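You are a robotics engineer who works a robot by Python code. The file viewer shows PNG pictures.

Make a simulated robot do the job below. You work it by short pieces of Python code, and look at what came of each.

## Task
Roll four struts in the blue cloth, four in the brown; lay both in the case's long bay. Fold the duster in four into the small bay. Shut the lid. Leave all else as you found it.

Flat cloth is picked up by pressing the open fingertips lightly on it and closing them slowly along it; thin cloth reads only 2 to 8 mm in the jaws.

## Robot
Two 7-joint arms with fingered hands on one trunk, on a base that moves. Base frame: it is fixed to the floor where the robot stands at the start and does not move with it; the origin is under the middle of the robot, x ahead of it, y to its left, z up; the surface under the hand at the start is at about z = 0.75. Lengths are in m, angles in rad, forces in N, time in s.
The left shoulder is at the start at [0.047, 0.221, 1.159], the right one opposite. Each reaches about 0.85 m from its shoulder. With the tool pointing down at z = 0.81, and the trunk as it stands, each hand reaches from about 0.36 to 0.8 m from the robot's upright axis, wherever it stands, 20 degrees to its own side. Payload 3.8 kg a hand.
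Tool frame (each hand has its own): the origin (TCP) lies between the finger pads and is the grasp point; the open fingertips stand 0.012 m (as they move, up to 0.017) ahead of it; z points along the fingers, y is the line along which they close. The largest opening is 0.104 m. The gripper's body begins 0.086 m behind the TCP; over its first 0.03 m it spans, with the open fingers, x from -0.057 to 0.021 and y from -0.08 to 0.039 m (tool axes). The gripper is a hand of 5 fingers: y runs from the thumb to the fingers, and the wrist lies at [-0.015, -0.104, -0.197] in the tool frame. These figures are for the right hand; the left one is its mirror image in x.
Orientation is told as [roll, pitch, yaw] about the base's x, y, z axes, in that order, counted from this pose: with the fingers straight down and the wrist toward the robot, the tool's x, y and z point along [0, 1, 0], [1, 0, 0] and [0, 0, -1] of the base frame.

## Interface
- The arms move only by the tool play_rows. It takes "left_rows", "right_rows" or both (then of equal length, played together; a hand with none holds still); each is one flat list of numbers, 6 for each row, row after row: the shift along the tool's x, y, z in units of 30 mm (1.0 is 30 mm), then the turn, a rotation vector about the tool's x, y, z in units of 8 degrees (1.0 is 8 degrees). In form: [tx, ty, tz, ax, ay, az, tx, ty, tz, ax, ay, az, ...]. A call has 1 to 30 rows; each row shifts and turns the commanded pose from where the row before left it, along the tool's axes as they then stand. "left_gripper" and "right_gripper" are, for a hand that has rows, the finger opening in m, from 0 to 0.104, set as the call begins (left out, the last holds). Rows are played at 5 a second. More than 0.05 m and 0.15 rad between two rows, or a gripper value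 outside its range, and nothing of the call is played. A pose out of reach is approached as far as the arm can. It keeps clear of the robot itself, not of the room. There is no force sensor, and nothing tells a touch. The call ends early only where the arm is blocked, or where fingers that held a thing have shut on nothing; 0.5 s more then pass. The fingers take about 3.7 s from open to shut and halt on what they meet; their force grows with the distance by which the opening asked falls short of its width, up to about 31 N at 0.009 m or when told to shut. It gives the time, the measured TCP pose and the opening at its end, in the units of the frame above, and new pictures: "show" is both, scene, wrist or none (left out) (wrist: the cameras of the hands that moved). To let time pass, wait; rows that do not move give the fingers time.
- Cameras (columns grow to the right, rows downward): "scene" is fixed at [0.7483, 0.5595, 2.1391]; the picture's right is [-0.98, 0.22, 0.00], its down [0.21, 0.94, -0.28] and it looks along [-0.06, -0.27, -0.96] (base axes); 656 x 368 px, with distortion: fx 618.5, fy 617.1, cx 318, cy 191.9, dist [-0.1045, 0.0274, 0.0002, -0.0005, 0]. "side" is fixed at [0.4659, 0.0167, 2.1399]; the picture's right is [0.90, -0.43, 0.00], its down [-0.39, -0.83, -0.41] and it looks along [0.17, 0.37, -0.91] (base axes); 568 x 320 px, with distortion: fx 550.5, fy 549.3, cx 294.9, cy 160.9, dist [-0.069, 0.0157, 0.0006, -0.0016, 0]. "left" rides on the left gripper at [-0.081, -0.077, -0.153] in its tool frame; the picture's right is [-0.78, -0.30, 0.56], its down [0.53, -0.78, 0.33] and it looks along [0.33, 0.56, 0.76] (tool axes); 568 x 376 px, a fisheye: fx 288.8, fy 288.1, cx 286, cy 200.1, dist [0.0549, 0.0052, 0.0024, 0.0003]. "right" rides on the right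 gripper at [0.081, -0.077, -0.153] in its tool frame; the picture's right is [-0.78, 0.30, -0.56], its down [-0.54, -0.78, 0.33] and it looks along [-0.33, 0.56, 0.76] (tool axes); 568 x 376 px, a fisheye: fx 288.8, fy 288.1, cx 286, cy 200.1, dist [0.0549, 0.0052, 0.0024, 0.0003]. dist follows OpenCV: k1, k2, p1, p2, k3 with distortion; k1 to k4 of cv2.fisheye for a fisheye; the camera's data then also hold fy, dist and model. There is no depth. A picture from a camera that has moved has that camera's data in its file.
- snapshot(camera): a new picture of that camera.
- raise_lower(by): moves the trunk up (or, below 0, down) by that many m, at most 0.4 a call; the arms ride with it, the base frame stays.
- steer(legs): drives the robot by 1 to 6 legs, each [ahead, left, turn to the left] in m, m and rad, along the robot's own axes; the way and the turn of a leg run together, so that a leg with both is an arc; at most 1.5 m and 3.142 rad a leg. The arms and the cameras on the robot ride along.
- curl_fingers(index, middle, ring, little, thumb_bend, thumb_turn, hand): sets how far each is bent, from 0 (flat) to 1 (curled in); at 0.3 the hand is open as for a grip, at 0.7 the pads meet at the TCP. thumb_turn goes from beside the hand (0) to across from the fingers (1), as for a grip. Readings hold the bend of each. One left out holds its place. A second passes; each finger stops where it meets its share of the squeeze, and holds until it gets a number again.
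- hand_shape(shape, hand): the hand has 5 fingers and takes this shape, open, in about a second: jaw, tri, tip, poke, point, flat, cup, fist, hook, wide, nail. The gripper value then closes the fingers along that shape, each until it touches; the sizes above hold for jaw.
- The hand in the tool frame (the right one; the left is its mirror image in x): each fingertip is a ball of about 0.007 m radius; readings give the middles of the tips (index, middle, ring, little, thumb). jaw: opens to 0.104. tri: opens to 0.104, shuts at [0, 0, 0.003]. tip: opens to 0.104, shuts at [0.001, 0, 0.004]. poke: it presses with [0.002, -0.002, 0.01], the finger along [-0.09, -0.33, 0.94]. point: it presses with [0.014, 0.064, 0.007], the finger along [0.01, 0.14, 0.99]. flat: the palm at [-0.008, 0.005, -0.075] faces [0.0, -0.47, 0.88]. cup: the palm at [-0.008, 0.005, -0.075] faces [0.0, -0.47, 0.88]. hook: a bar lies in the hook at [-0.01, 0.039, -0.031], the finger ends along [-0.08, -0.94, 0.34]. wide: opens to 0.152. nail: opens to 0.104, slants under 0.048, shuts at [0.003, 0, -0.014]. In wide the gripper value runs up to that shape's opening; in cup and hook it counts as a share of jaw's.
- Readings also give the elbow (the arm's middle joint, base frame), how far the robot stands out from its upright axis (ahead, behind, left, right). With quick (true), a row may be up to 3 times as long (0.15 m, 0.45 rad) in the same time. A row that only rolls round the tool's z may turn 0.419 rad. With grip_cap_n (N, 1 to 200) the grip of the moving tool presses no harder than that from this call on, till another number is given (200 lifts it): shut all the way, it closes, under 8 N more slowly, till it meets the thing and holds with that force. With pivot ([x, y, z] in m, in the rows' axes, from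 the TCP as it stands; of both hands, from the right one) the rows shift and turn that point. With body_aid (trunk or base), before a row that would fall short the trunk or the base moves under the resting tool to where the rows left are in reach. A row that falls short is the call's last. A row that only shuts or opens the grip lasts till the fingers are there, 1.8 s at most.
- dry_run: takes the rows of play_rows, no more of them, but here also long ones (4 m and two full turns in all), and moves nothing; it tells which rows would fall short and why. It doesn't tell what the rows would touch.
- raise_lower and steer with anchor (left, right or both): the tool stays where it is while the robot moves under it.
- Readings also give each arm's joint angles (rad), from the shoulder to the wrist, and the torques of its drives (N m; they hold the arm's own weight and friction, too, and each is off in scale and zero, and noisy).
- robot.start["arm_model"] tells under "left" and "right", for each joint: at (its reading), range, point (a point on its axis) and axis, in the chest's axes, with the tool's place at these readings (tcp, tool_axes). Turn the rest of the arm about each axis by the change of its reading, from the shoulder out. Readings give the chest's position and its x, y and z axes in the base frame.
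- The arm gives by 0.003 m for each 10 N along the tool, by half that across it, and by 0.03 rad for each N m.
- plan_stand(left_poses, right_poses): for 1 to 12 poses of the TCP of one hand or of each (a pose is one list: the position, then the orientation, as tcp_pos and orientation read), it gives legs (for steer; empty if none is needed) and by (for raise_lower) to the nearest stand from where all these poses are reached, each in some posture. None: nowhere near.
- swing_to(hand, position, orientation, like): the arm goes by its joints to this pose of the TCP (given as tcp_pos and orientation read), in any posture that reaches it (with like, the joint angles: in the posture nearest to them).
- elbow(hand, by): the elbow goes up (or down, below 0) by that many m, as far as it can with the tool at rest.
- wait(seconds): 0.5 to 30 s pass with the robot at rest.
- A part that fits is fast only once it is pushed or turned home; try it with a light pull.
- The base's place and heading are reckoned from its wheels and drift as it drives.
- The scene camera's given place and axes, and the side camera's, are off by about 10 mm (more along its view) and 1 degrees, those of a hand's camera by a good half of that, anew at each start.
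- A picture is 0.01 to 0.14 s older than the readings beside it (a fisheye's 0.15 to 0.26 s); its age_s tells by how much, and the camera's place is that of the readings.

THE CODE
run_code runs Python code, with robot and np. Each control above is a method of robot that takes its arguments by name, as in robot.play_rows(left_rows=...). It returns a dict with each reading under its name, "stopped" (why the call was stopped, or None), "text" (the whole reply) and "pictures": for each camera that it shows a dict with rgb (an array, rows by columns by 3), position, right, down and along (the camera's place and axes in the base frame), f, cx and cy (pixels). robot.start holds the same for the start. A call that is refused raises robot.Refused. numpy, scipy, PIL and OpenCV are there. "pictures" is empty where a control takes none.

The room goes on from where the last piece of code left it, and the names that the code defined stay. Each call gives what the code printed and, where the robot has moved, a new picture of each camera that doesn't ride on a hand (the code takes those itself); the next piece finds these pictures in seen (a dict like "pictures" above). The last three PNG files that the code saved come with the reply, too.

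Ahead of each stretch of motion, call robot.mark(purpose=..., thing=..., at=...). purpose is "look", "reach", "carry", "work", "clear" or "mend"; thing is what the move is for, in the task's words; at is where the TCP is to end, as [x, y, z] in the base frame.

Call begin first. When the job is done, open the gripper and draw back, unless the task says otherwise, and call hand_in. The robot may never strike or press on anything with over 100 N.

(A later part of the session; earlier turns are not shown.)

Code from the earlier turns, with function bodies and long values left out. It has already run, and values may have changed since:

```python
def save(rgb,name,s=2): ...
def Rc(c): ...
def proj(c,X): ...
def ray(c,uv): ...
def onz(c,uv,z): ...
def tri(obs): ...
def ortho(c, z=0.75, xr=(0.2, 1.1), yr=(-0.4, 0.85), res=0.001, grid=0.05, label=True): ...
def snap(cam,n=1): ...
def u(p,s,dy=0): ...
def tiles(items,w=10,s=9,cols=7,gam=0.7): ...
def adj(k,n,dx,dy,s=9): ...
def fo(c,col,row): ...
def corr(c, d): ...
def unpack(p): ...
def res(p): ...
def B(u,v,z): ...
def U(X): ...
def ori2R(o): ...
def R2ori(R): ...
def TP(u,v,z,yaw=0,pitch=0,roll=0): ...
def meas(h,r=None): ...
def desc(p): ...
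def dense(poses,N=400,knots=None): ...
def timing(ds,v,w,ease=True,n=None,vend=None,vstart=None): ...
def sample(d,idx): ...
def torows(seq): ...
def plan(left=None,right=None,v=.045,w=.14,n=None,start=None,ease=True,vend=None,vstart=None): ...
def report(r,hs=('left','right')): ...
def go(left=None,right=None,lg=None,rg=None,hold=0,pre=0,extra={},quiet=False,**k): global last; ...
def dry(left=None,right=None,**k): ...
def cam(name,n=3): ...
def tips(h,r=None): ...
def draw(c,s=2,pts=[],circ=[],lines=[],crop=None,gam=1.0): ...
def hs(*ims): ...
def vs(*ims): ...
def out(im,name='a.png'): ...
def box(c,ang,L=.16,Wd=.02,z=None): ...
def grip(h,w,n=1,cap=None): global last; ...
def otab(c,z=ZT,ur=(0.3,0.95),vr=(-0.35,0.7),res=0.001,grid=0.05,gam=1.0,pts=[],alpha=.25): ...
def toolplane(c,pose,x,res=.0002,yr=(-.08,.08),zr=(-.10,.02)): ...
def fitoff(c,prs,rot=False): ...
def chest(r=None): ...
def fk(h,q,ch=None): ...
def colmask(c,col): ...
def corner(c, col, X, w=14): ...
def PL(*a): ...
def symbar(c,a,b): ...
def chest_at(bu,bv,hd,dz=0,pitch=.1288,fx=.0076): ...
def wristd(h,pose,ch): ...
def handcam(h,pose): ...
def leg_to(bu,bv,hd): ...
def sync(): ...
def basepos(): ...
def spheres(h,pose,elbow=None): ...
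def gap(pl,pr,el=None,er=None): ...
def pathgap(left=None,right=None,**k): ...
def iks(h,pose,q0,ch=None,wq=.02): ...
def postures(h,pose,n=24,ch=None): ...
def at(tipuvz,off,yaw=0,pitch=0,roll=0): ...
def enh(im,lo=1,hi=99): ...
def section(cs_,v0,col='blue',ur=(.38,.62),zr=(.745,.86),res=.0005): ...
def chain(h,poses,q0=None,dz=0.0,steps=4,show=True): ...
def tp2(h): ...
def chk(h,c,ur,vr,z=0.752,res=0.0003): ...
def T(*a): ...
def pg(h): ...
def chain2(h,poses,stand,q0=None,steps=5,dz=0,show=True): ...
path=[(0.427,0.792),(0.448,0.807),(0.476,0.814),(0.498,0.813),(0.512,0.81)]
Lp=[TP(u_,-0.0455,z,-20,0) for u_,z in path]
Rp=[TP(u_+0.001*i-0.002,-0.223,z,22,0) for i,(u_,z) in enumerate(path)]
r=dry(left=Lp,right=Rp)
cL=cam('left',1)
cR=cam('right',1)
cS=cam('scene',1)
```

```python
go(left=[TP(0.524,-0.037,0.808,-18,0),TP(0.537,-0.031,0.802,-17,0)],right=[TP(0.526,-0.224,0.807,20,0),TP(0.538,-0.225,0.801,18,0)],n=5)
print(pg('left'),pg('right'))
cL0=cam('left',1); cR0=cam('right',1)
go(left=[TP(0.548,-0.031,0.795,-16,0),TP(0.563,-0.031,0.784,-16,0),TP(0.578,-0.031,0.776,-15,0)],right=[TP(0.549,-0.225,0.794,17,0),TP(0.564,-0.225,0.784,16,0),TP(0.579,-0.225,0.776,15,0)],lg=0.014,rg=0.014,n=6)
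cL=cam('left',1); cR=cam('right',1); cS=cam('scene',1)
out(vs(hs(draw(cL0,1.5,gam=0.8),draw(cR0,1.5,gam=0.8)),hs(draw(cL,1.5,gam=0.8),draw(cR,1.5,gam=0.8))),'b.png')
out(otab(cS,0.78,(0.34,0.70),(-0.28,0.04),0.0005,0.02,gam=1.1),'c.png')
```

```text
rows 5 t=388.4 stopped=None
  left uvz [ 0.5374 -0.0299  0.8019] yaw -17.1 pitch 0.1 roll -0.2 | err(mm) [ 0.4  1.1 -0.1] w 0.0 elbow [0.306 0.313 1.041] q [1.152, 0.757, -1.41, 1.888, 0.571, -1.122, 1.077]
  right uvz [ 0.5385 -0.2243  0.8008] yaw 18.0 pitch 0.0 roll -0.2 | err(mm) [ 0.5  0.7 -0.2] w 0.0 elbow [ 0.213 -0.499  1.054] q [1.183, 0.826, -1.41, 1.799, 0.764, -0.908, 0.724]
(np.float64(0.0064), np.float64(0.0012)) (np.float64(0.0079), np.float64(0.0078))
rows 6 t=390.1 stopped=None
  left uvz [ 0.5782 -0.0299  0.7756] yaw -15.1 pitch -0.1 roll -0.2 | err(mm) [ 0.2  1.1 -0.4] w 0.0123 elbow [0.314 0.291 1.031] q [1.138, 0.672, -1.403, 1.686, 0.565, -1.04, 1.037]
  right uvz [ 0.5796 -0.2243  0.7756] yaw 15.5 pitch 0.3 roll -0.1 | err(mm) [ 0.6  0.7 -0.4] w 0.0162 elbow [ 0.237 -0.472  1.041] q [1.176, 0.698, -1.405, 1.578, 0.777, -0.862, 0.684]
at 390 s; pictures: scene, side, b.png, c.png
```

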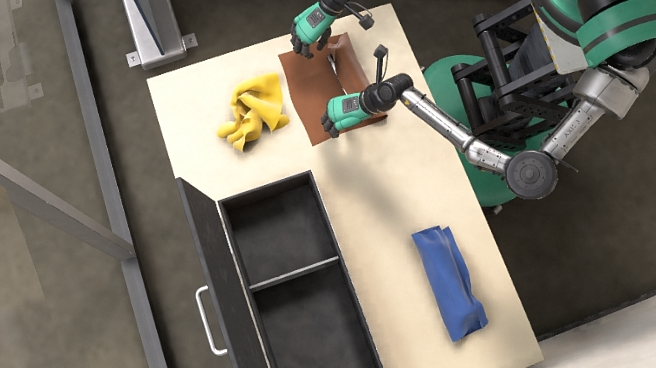

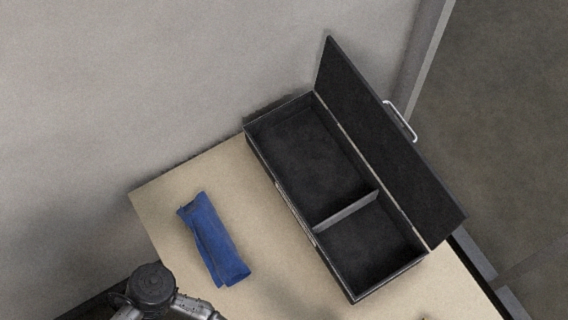

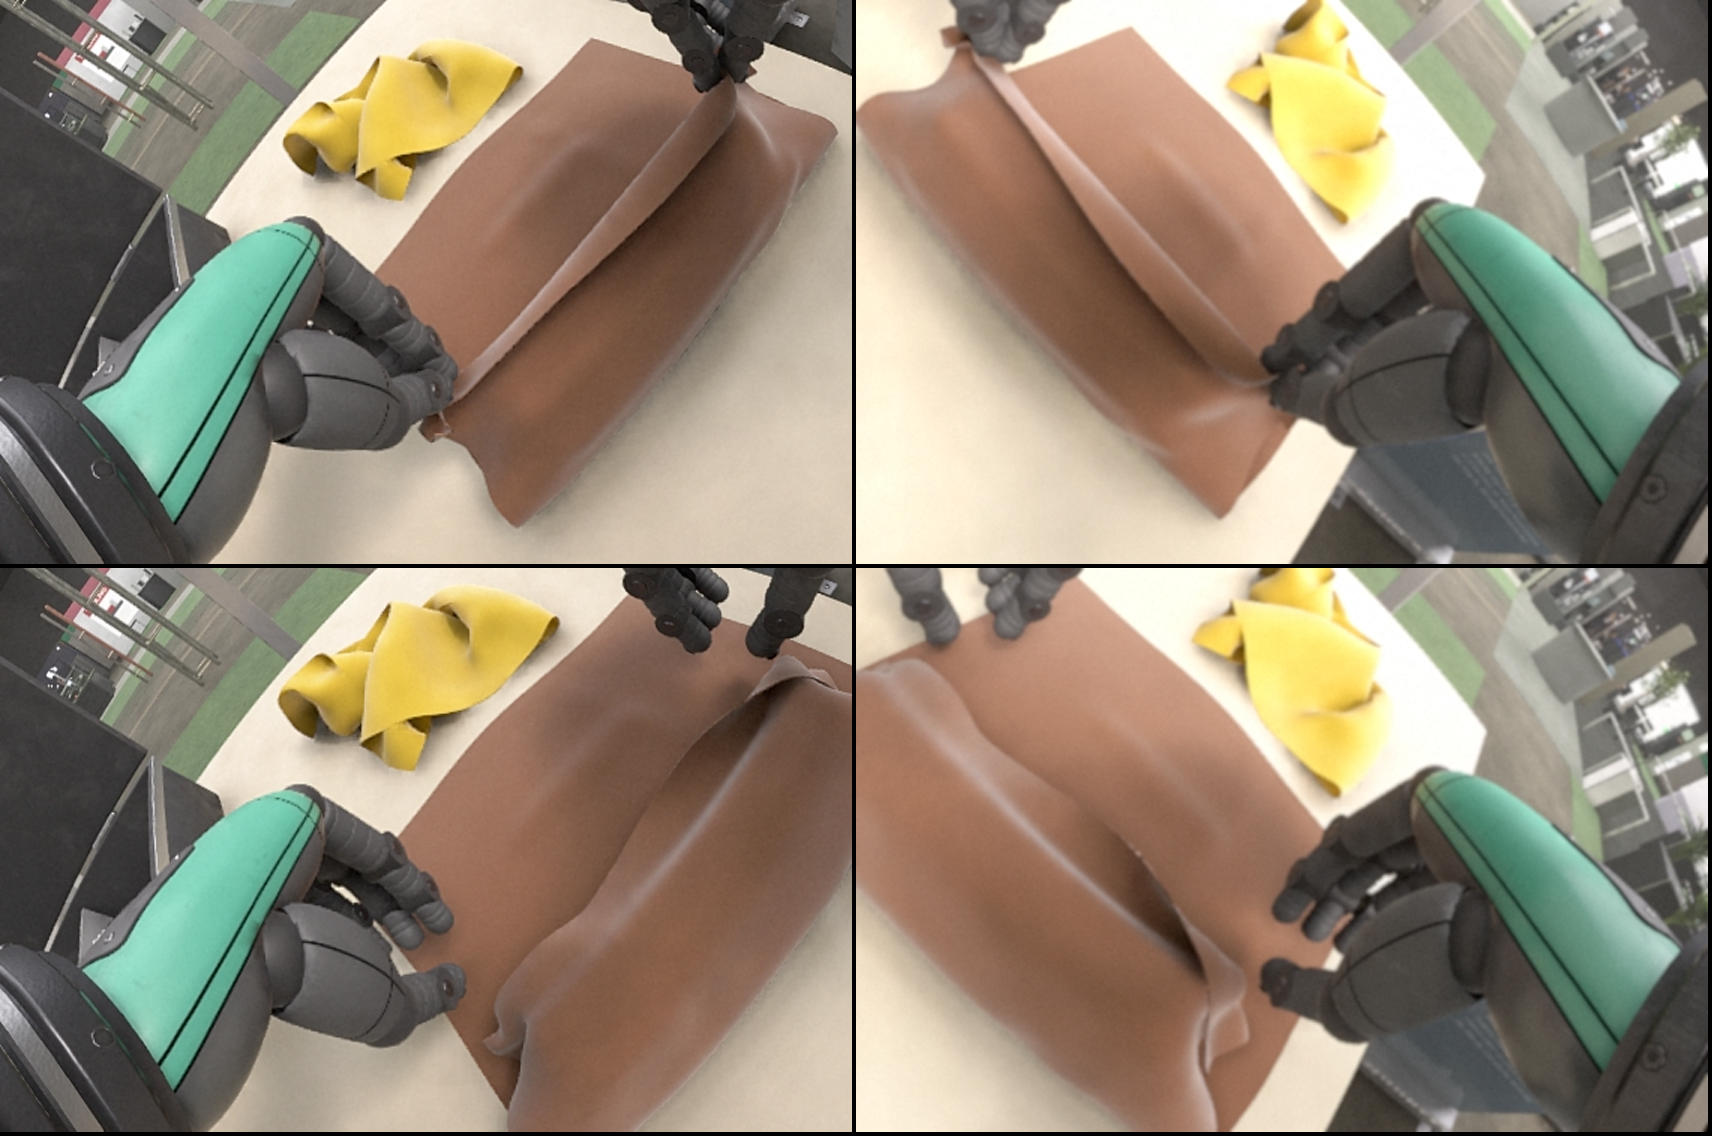

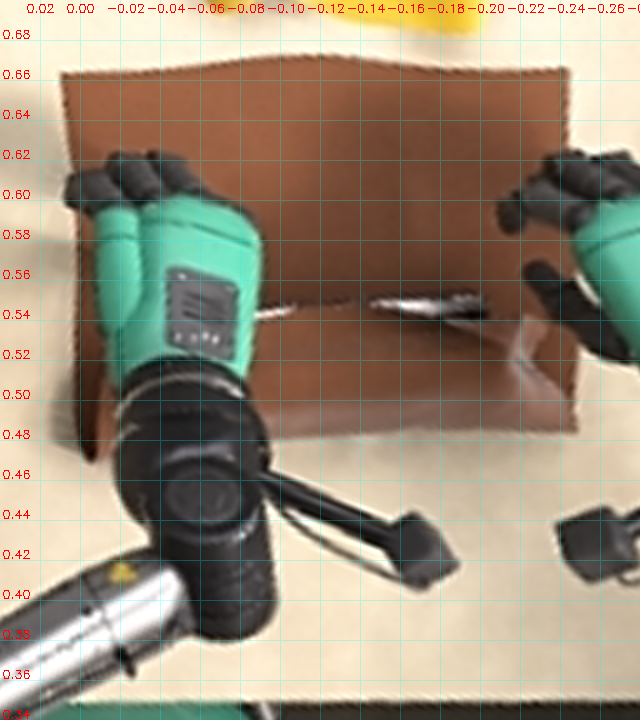

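```python
robot.mark(purpose='reach',thing='brown cloth',at=list(B(0.634,-0.026,0.758)))
Lp=[TP(0.61,-0.028,0.778,-15,-0.5),TP(0.634,-0.026,0.771,-15,-0.7)]
Rp=[TP(0.611,-0.226,0.778,15,-0.3),TP(0.635,-0.226,0.771,15,-0.4)]
print(pathgap(left=Lp,right=Rp)); r=dry(left=Lp,right=Rp); assert 'every row' in r['text']
go(left=Lp,right=Rp,lg=0.038,rg=0.038,n=4)
cL=cam('left',1); cR=cam('right',2)
out(hs(chk('left',cL,(0.56,0.71),(-0.10,0.04)),chk('right',cR,(0.56,0.71),(-0.29,-0.15))),'a.png')
```

```text
((0.025, (12, 12)), 0)
4 rows: every row is in reach
left fingertips at the last pose, as now bent (base frame): [[0.646, 0.036, 0.767], [0.649, 0.053, 0.767], [0.651, 0.068, 0.771], [0.656, 0.084, 0.783], [0.618, 0.046, 0.768]]
right fingertips at the last pose, as now bent (base frame): [[0.667, -0.144, 0.766], [0.674, -0.16, 0.766], [0.68, -0.175, 0.769], [0.688, -0.189, 0.782], [0.642, -0.16, 0.767]]
rows 4 t=391.4 stopped=None
  left uvz [ 0.634  -0.0255  0.7711] yaw -15.2 pitch -0.5 roll -0.2 | err(mm) [-0.   0.5  0.1] w 0.0357 elbow [0.33  0.266 1.036] q [1.189, 0.581, -1.405, 1.44, 0.656, -0.93, 0.909]
  right uvz [ 0.6357 -0.2249  0.7701] yaw 15.0 pitch -0.3 roll 0.0 | err(mm) [ 0.7  1.1 -0.9] w 0.0384 elbow [ 0.265 -0.436  1.043] q [1.229, 0.546, -1.415, 1.288, 0.885, -0.784, 0.545]
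at 391 s; pictures: scene, side, a.png
```

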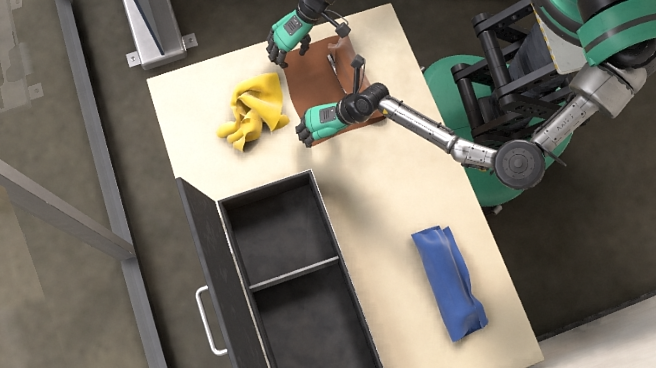

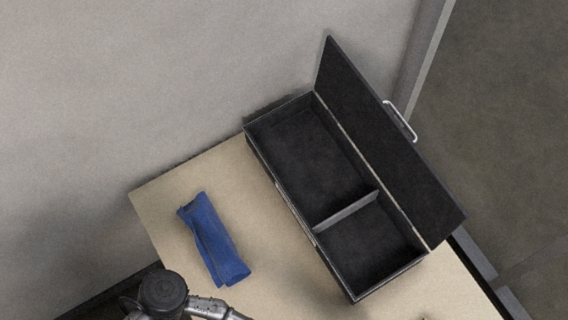

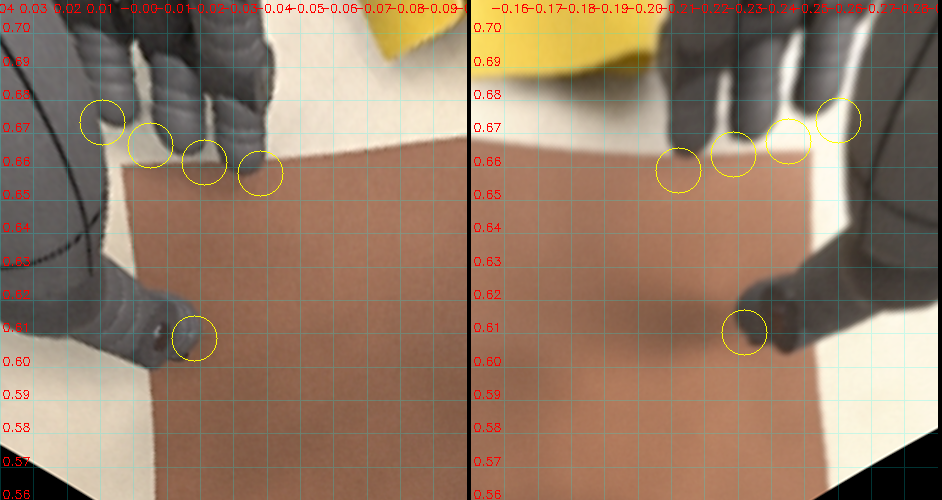

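```python
go(left=[TP(0.632,-0.0305,0.757,-16,-0.7)],right=[TP(0.6335,-0.226,0.7575,16,-0.4)],n=2)
go(left=[TP(0.618,-0.0275,0.757,-16,-0.7)],right=[TP(0.6195,-0.229,0.7575,16,-0.4)],lg=0.0,rg=0.0,n=8,extra={'grip_cap_n':20})
print(pg('left'),pg('right'))
robot.mark(purpose='work',thing='brown cloth',at=list(B(0.475,-0.029,0.79)))
go(left=[TP(0.611,-0.029,0.778,-16,0)],right=[TP(0.612,-0.228,0.778,16,0)],n=2)
print(pg('left'),pg('right'))
cL=cam('left',1); cR=cam('right',1)
out(hs(draw(cL,1.5,gam=0.8),draw(cR,1.5,gam=0.8)),'a.png')
```

```text
rows 2 t=392.3 stopped=None
  left uvz [ 0.6329 -0.0294  0.7609] yaw -15.7 pitch -0.5 roll -0.2 | err(mm) [0.9 1.1 3.9] w 0.0366 elbow [0.329 0.261 1.031] q [1.173, 0.56, -1.407, 1.41, 0.646, -0.908, 0.902]
  right uvz [ 0.6338 -0.225   0.7591] yaw 16.0 pitch -0.4 roll 0.0 | err(mm) [0.3 1.  1.6] w 0.0384 elbow [ 0.264 -0.434  1.038] q [1.211, 0.539, -1.419, 1.264, 0.89, -0.75, 0.515]
rows 8 t=394.4 stopped=None
  left uvz [ 0.6188 -0.0276  0.7621] yaw -15.7 pitch -0.9 roll -0.4 | err(mm) [ 0.8 -0.1  5.1] w 0.0 elbow [0.323 0.272 1.029] q [1.154, 0.599, -1.405, 1.487, 0.611, -0.927, 0.942]
  right uvz [ 0.6207 -0.2271  0.7597] yaw 16.1 pitch -0.6 roll 0.1 | err(mm) [1.2 1.9 2.2] w 0.0 elbow [ 0.256 -0.445  1.037] q [1.196, 0.585, -1.415, 1.342, 0.857, -0.761, 0.555]
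(np.float64(0.0134), np.float64(0.0124)) (np.float64(0.0167), np.float64(0.0114))
rows 2 t=395.4 stopped=None
  left uvz [ 0.6118 -0.0281  0.7779] yaw -16.2 pitch 0.2 roll -0.3 | err(mm) [ 0.8  0.9 -0.1] w 0.0 elbow [0.324 0.277 1.035] q [1.173, 0.621, -1.391, 1.545, 0.646, -0.981, 0.927]
  right uvz [ 0.6131 -0.227   0.7771] yaw 15.9 pitch 0.3 roll -0.1 | err(mm) [ 1.1  1.  -0.9] w 0.0 elbow [ 0.253 -0.454  1.044] q [1.215, 0.618, -1.403, 1.415, 0.862, -0.826, 0.572]
(np.float64(0.0102), np.float64(0.0097)) (np.float64(0.0098), np.float64(0.0042))
at 395 s; pictures: scene, side, a.png
```

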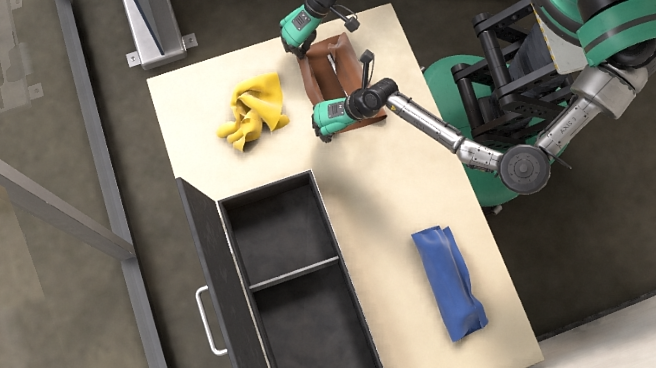

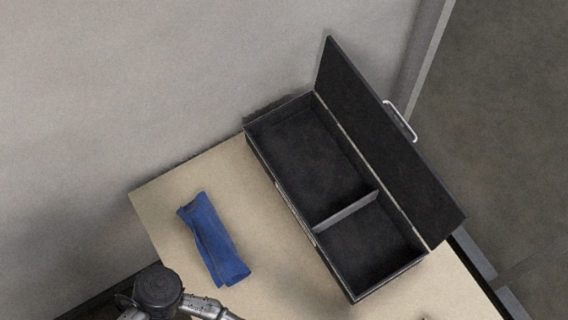

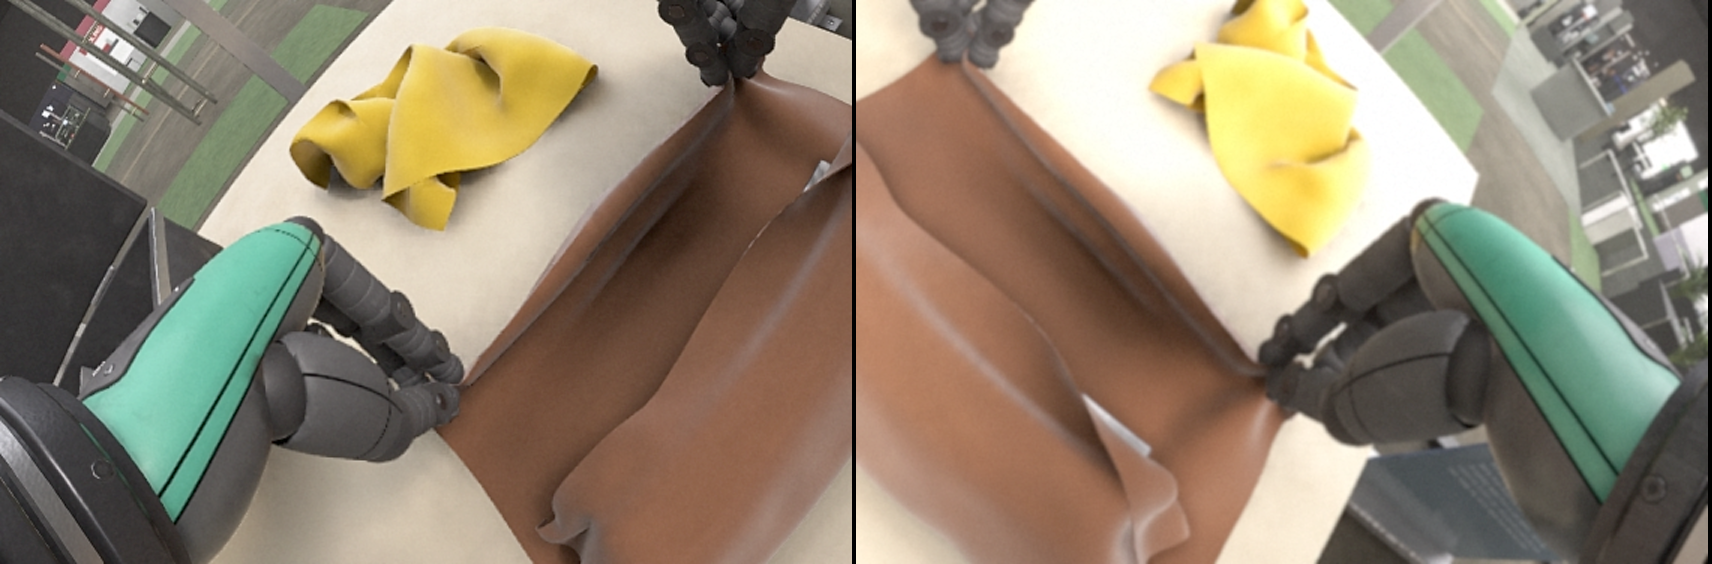

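```python
path=[(0.592,0.803),(0.56,0.821),(0.527,0.819),(0.502,0.811),(0.486,0.802)]
Lp=[TP(u_,-0.030,z,-16,0) for u_,z in path]; Rp=[TP(u_+0.002,-0.227,z,16,0) for u_,z in path]
r=dry(left=Lp,right=Rp); assert 'every row' in r['text']
go(left=Lp,right=Rp,v=0.015)
print(pg('left'),pg('right'))
cL=cam('left',1); cR=cam('right',1); cS=cam('scene',1)
out(hs(draw(cL,1.5,gam=0.8),draw(cR,1.5,gam=0.8)),'b.png')
out(otab(cS,0.78,(0.34,0.70),(-0.28,0.04),0.0005,0.02,gam=1.1),'c.png')
```

```text
7 rows: every row is in reach
left fingertips at the last pose, as now bent (base frame): [[0.488, 0.017, 0.798], [0.49, 0.033, 0.798], [0.492, 0.052, 0.802], [0.496, 0.066, 0.814], [0.479, 0.025, 0.799]]
right fingertips at the last pose, as now bent (base frame): [[0.513, -0.163, 0.796], [0.514, -0.183, 0.797], [0.52, -0.198, 0.8], [0.528, -0.211, 0.813], [0.506, -0.174, 0.798]]
rows 11 t=398.2 stopped=None
  left uvz [ 0.4867 -0.029   0.8018] yaw -16.1 pitch 0.1 roll -0.3 | err(mm) [ 0.7  1.  -0.2] w 0.0 elbow [0.293 0.327 1.039] q [1.115, 0.819, -1.443, 2.066, 0.485, -1.204, 1.203]
  right uvz [ 0.4886 -0.2263  0.8019] yaw 16.0 pitch 0.2 roll 0.0 | err(mm) [ 0.6  0.7 -0.1] w 0.0 elbow [ 0.187 -0.519  1.056] q [1.129, 0.937, -1.408, 2.004, 0.661, -0.97, 0.866]
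(np.float64(0.0102), np.float64(0.0097)) (np.float64(0.0105), np.float64(0.0041))
at 398 s; pictures: scene, side, b.png, c.png
```

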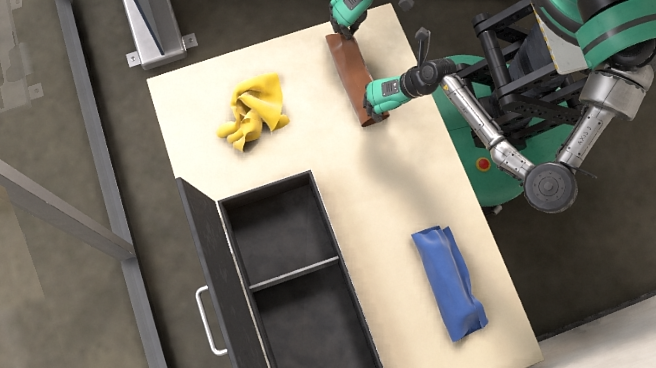

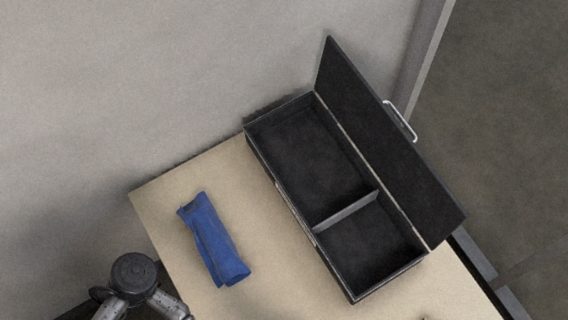

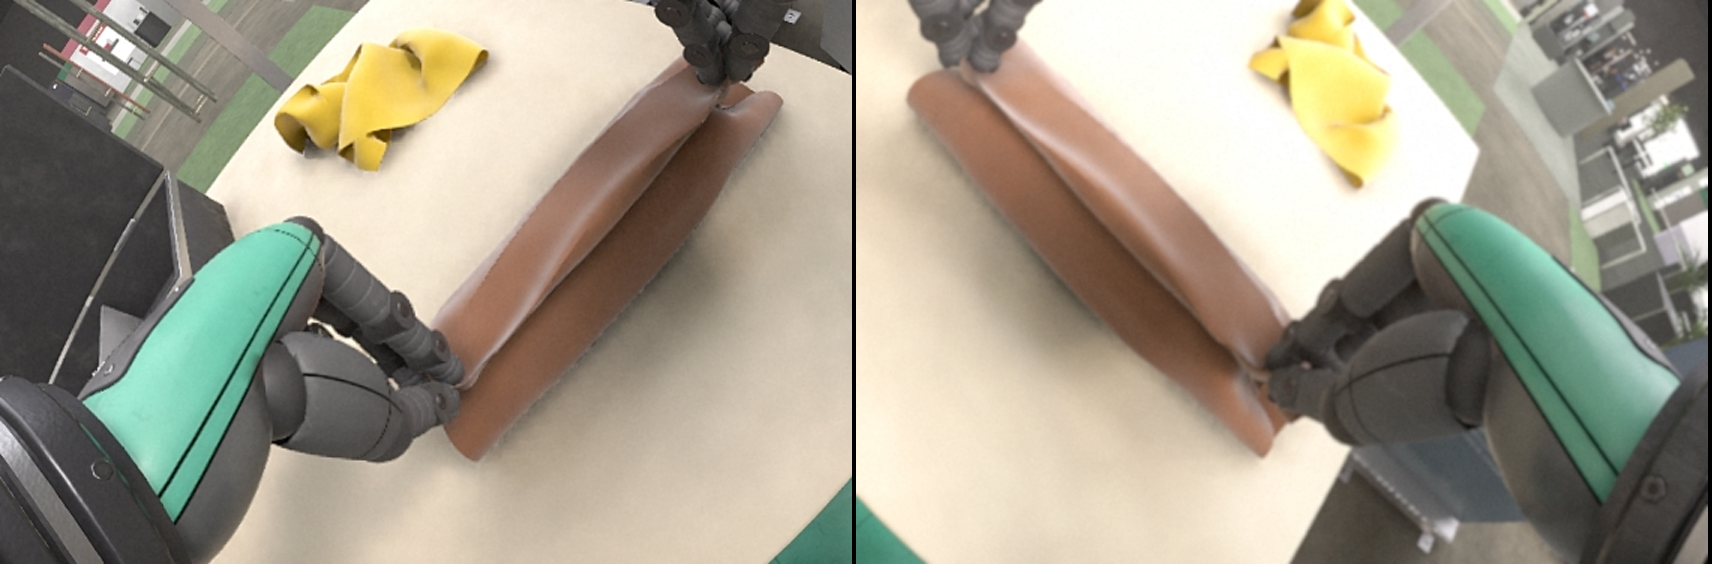

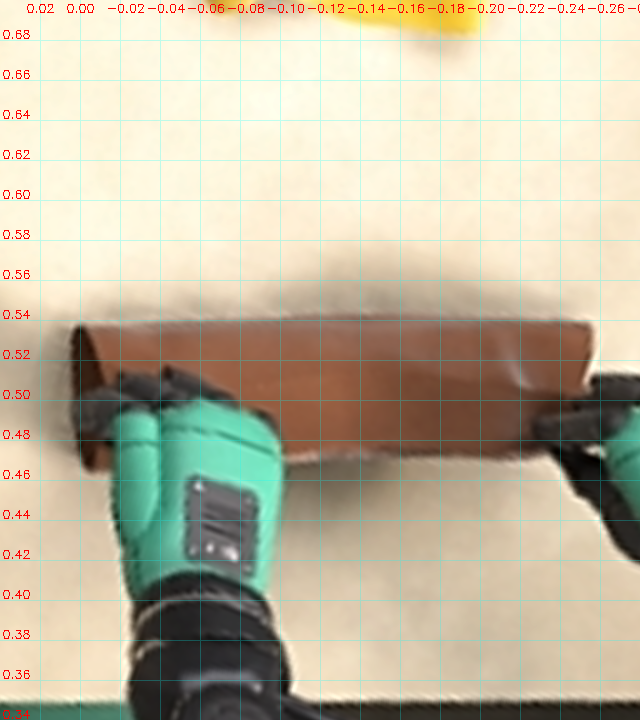

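```python
go(left=[TP(0.474,-0.030,0.796,-16,0),TP(0.466,-0.030,0.789,-16,0)],right=[TP(0.477,-0.227,0.796,16,0),TP(0.469,-0.227,0.789,16,0)],n=3)
robot.mark(purpose='clear',thing='brown roll',at=list(B(0.41,0.0,0.84)))
path=[(0.455,0.78),(0.44,0.771),(0.424,0.766),(0.408,0.766)]
go(left=[TP(u_,-0.030,z,-16,0) for u_,z in path],right=[TP(u_+0.003,-0.227,z,16,0) for u_,z in path],lg=0.014,rg=0.014,n=8,quiet=True)
go(left=[TP(0.40,-0.025,0.79,-16,0),TP(0.41,0.04,0.845,-14,0)],right=[TP(0.403,-0.228,0.79,15,0),TP(0.415,-0.22,0.845,12,0)],v=0.025)
cL=cam('left',2); cR=cam('right',2); cS=cam('scene',3)
out(hs(draw(cL,1.5,gam=0.8),draw(cR,1.5,gam=0.8)),'b.png')
out(hs(otab(cS,0.77,(0.38,0.60),(-0.28,0.04),0.0004,0.02,gam=1.0),otab(cS,0.77,(0.36,0.58),(0.24,0.56),0.0004,0.02,gam=0.8)),'c.png')
```

```text
rows 3 t=400.6 stopped=None
  left uvz [ 0.4663 -0.0292  0.7892] yaw -16.2 pitch 0.1 roll -0.4 | err(mm) [0.3 0.8 0.2] w 0.0 elbow [0.286 0.33  1.032] q [1.073, 0.829, -1.463, 2.108, 0.422, -1.216, 1.243]
  right uvz [ 0.4691 -0.2264  0.7893] yaw 16.0 pitch 0.2 roll 0.1 | err(mm) [0.1 0.6 0.3] w 0.0 elbow [ 0.175 -0.524  1.052] q [1.084, 0.967, -1.419, 2.051, 0.599, -0.958, 0.908]
rows 6 t=404.4 stopped=None
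  left uvz [0.4102 0.0418 0.845 ] yaw -14.1 pitch 0.2 roll -0.1 | err(mm) [0.2 1.8 0. ] w 0.0156 elbow [0.229 0.398 1.078] q [1.056, 1.169, -1.389, 2.466, 0.485, -1.265, 1.264]
  right uvz [ 0.4159 -0.2198  0.8451] yaw 12.2 pitch -0.1 roll 0.1 | err(mm) [0.9 0.2 0.1] w 0.0168 elbow [ 0.155 -0.542  1.073] q [1.117, 1.079, -1.389, 2.334, 0.588, -1.152, 1.063]
at 404 s; pictures: scene, side, b.png, c.png
```

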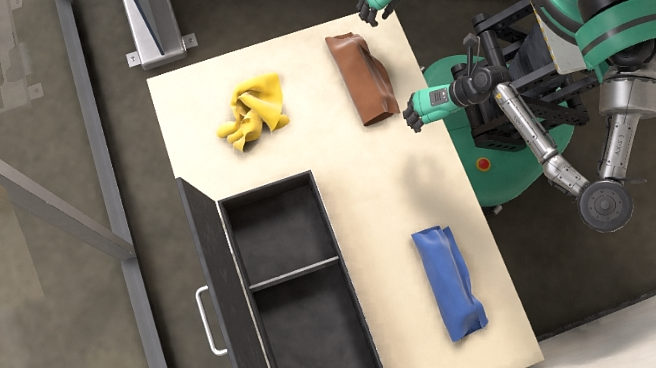

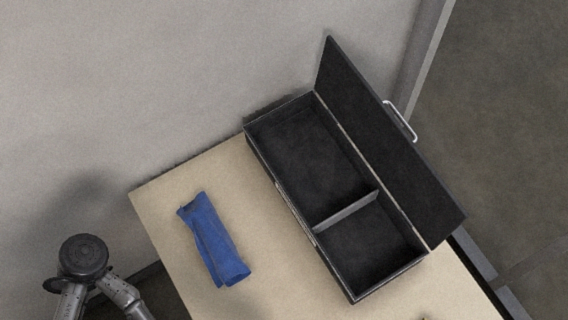

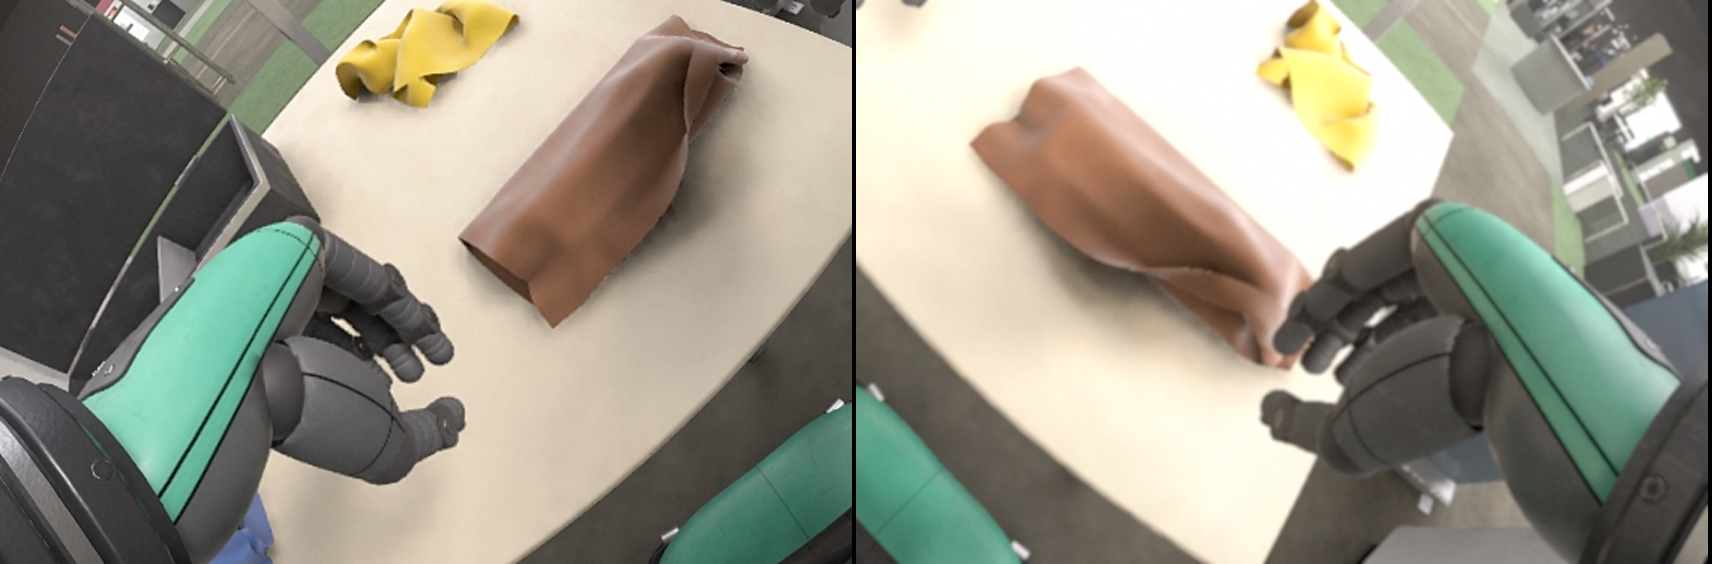

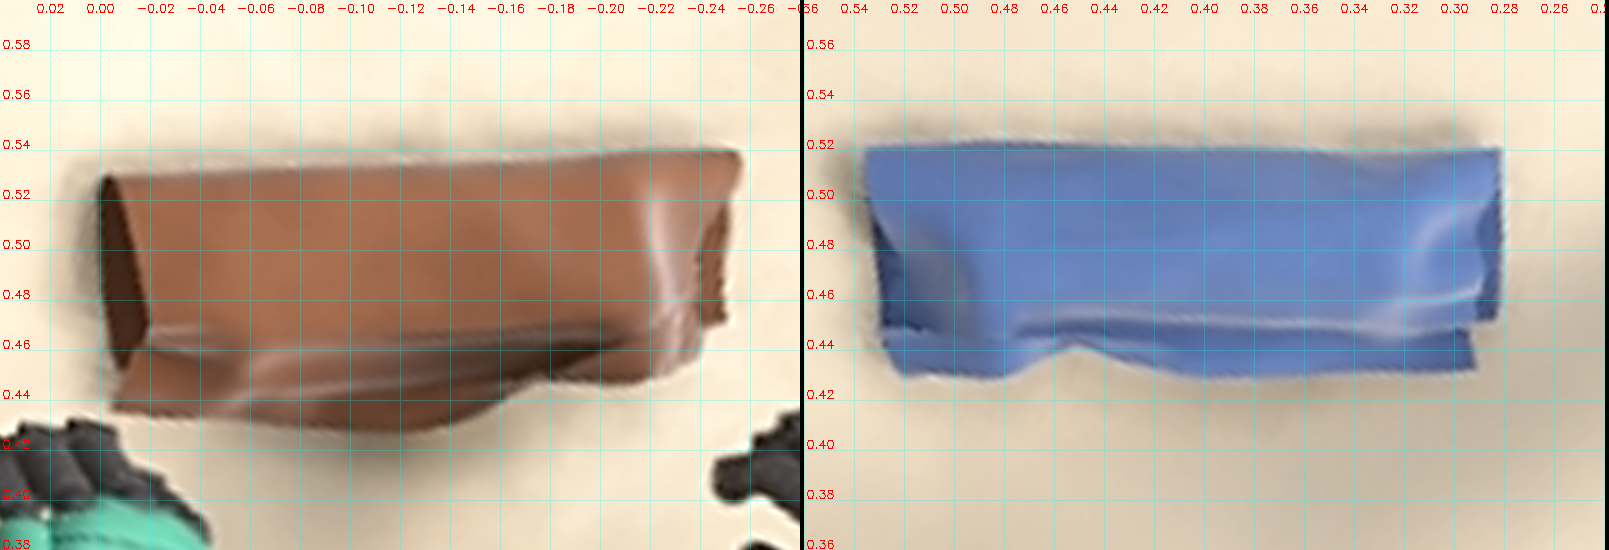

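```python
st=(0.14,0.065,0)
for dz in (0,-0.06):
    print('dz',dz)
    chain2('left',[TP(0.485,0.405,0.83,-6),TP(0.485,0.405,0.763,-6),TP(0.55,0.42,0.87,-6),TP(0.83,0.446,0.87,-6),TP(0.83,0.446,0.768,-6),TP(0.75,0.446,0.87,-6),TP(0.50,-0.128,0.83,-4),TP(0.50,-0.128,0.763,-4),TP(0.55,0.1,0.87,-6),TP(0.76,0.446,0.87,-6),TP(0.76,0.446,0.768,-6)],st,dz=dz)
cS=cam('scene',4); cD=cam('side',4)
out(hs(otab(cD,0.837,(0.66,0.96),(0.05,0.66),0.0007,0.02,gam=0.5),otab(cD,0.757,(0.66,0.96),(0.05,0.66),0.0007,0.02,gam=0.5)),'a.png')
out(hs(otab(cS,0.837,(0.66,0.96),(0.05,0.66),0.0007,0.02,gam=0.5),otab(cS,0.757,(0.66,0.96),(0.05,0.66),0.0007,0.02,gam=0.5)),'b.png')
```

```text
dz 0
l [0.485 0.405 0.83 ] err 0.0146 [ 0.97  1.89 -1.45  2.42  0.63 -0.55  0.99] elb [0.143 0.573 1.203]
l [0.485 0.405 0.763] err 0.0002 [ 0.96  1.73 -1.62  2.28  0.29 -0.51  1.23] elb [0.175 0.579 1.168]
l [0.55 0.42 0.87] err 0.0004 [ 1.05  1.77 -1.28  2.26  1.01 -0.67  0.69] elb [0.169 0.578 1.183]
l [0.83  0.446 0.87 ] err 0.0006 [ 1.34  0.8  -1.18  0.95  1.3  -0.88 -0.  ] elb [0.399 0.477 1.09 ]
l [0.83  0.446 0.768] err 0.0002 [ 1.21  0.66 -1.17  0.69  1.36 -0.69 -0.16] elb [0.411 0.443 1.052]
l [0.75  0.446 0.87 ] err 0.0004 [ 1.21  1.12 -1.17  1.44  1.23 -0.86  0.24] elb [0.326 0.537 1.097]
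l [ 0.5   -0.128  0.83 ] err 0.0006 [ 1.06 -0.12 -1.52  1.66  0.29 -1.75  1.52] elb [0.418 0.221 0.989]
l [ 0.5   -0.128  0.763] err 0.0000 [ 0.99 -0.11 -1.61  1.54  0.22 -1.6   1.57] elb [0.404 0.223 0.971]
l [0.55 0.1  0.87] err 0.0001 [ 1.13  0.69 -1.36  2.26  0.5  -1.58  1.34] elb [0.396 0.449 1.032]
l [0.76  0.446 0.87 ] err 0.0005 [ 1.21  1.08 -1.15  1.39  1.22 -0.88  0.22] elb [0.335 0.531 1.093]
l [0.76  0.446 0.768] err 0.0000 [ 1.08  0.98 -1.2   1.23  1.19 -0.67  0.18] elb [0.344 0.513 1.058]
dz -0.06
l [0.485 0.405 0.83 ] err 0.0782 [ 1.09  2.01 -1.35  2.5   0.98 -0.62  0.75] elb [0.111 0.563 1.159]
l [0.485 0.405 0.763] err 0.0001 [ 1.08  1.87 -1.56  2.41  0.61 -0.56  0.97] elb [0.141 0.574 1.132]
l [0.55 0.42 0.87] err 0.0003 [ 1.19  1.82 -1.22  2.31  1.23 -0.8   0.56] elb [0.152 0.576 1.13 ]
l [0.83  0.446 0.87 ] err 0.0005 [ 1.43  0.83 -1.17  1.    1.3  -0.99  0.02] elb [0.399 0.484 1.052]
l [0.83  0.446 0.768] err 0.0001 [ 1.28  0.76 -1.19  0.87  1.31 -0.8  -0.04] elb [0.402 0.467 1.015]
l [0.75  0.446 0.87 ] err 0.0002 [ 1.32  1.15 -1.15  1.48  1.27 -0.99  0.23] elb [0.326 0.541 1.055]
l [ 0.5   -0.128  0.83 ] err 0.0005 [ 1.25 -0.14 -1.5   1.72  0.49 -1.82  1.59] elb [0.445 0.216 0.978]
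l [ 0.5   -0.128  0.763] err 0.0000 [ 1.18 -0.12 -1.61  1.65  0.41 -1.69  1.63] elb [0.435 0.221 0.954]
l [0.55 0.1  0.87] err 0.0001 [ 1.3   0.69 -1.32  2.31  0.69 -1.66  1.36] elb [0.415 0.449 1.011]
l [0.76  0.446 0.87 ] err 0.0004 [ 1.32  1.11 -1.14  1.43  1.26 -1.    0.21] elb [0.335 0.535 1.052]
l [0.76  0.446 0.768] err 0.0000 [ 1.17  1.05 -1.2   1.34  1.21 -0.78  0.21] elb [0.338 0.526 1.022]
at 404 s; pictures: a.png, b.png
```

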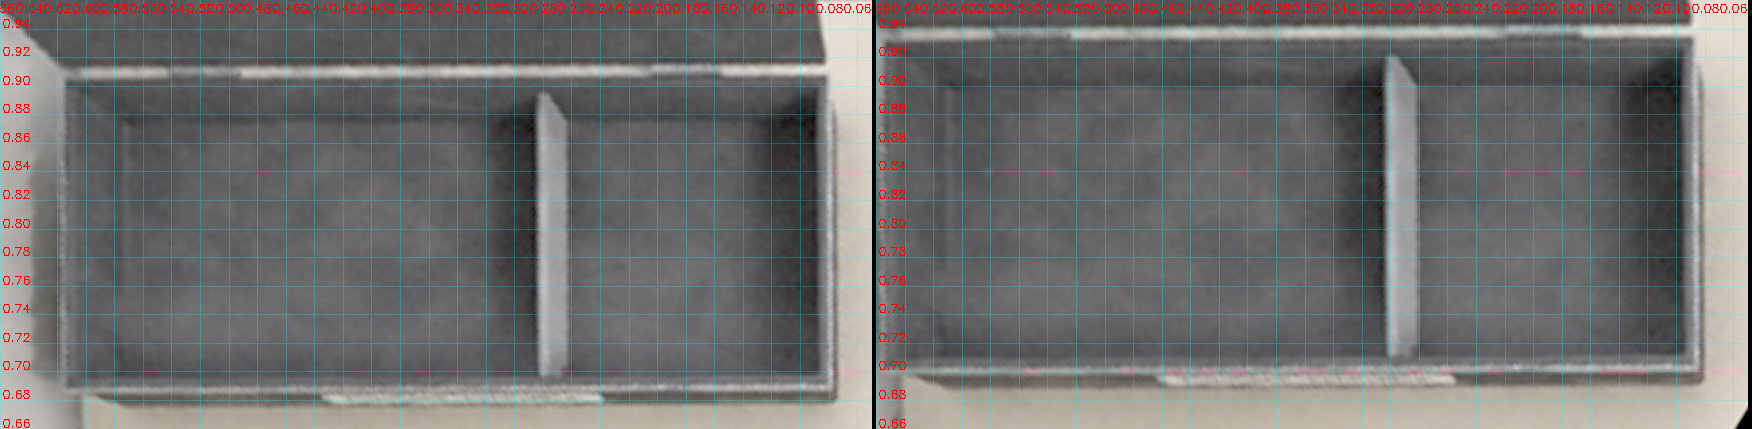

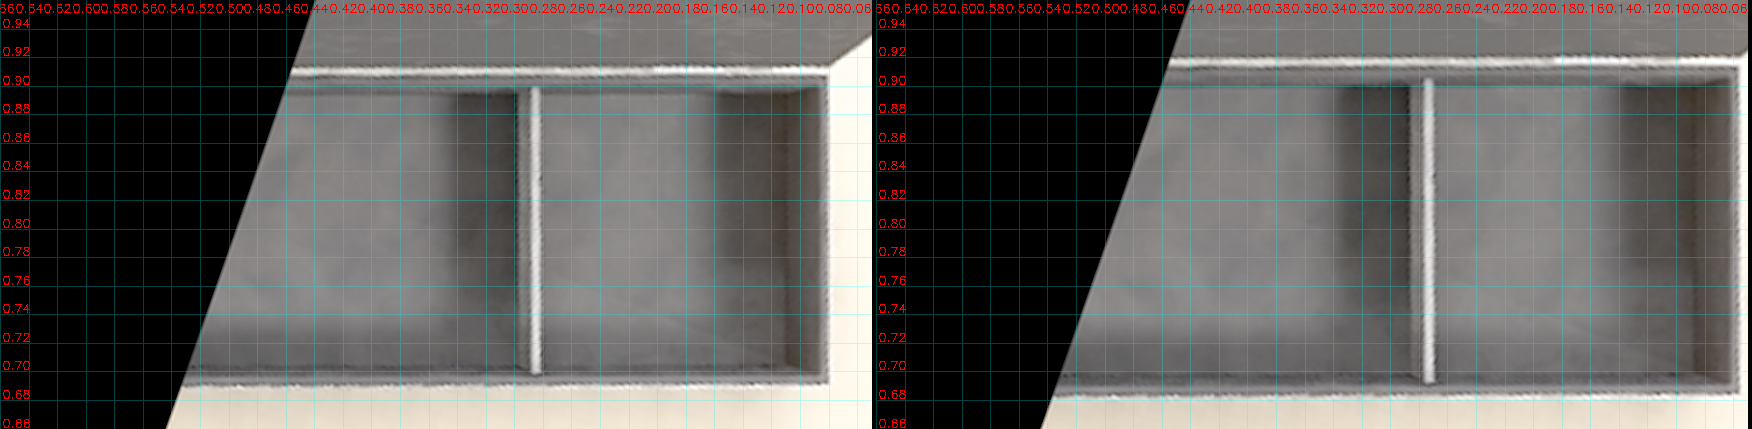

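```python
cs=cam('scene',4); cd=cam('side',4)
out(vs(draw(cs,2),draw(cd,2)),'a.png')
out(hs(otab(cs,0.775,(0.33,1.0),(-0.35,0.68),0.0012,0.05),otab(cd,0.775,(0.33,1.0),(-0.35,0.68),0.0012,0.05)),'b.png')
```

```text
at 404 s; pictures: a.png, b.png
```

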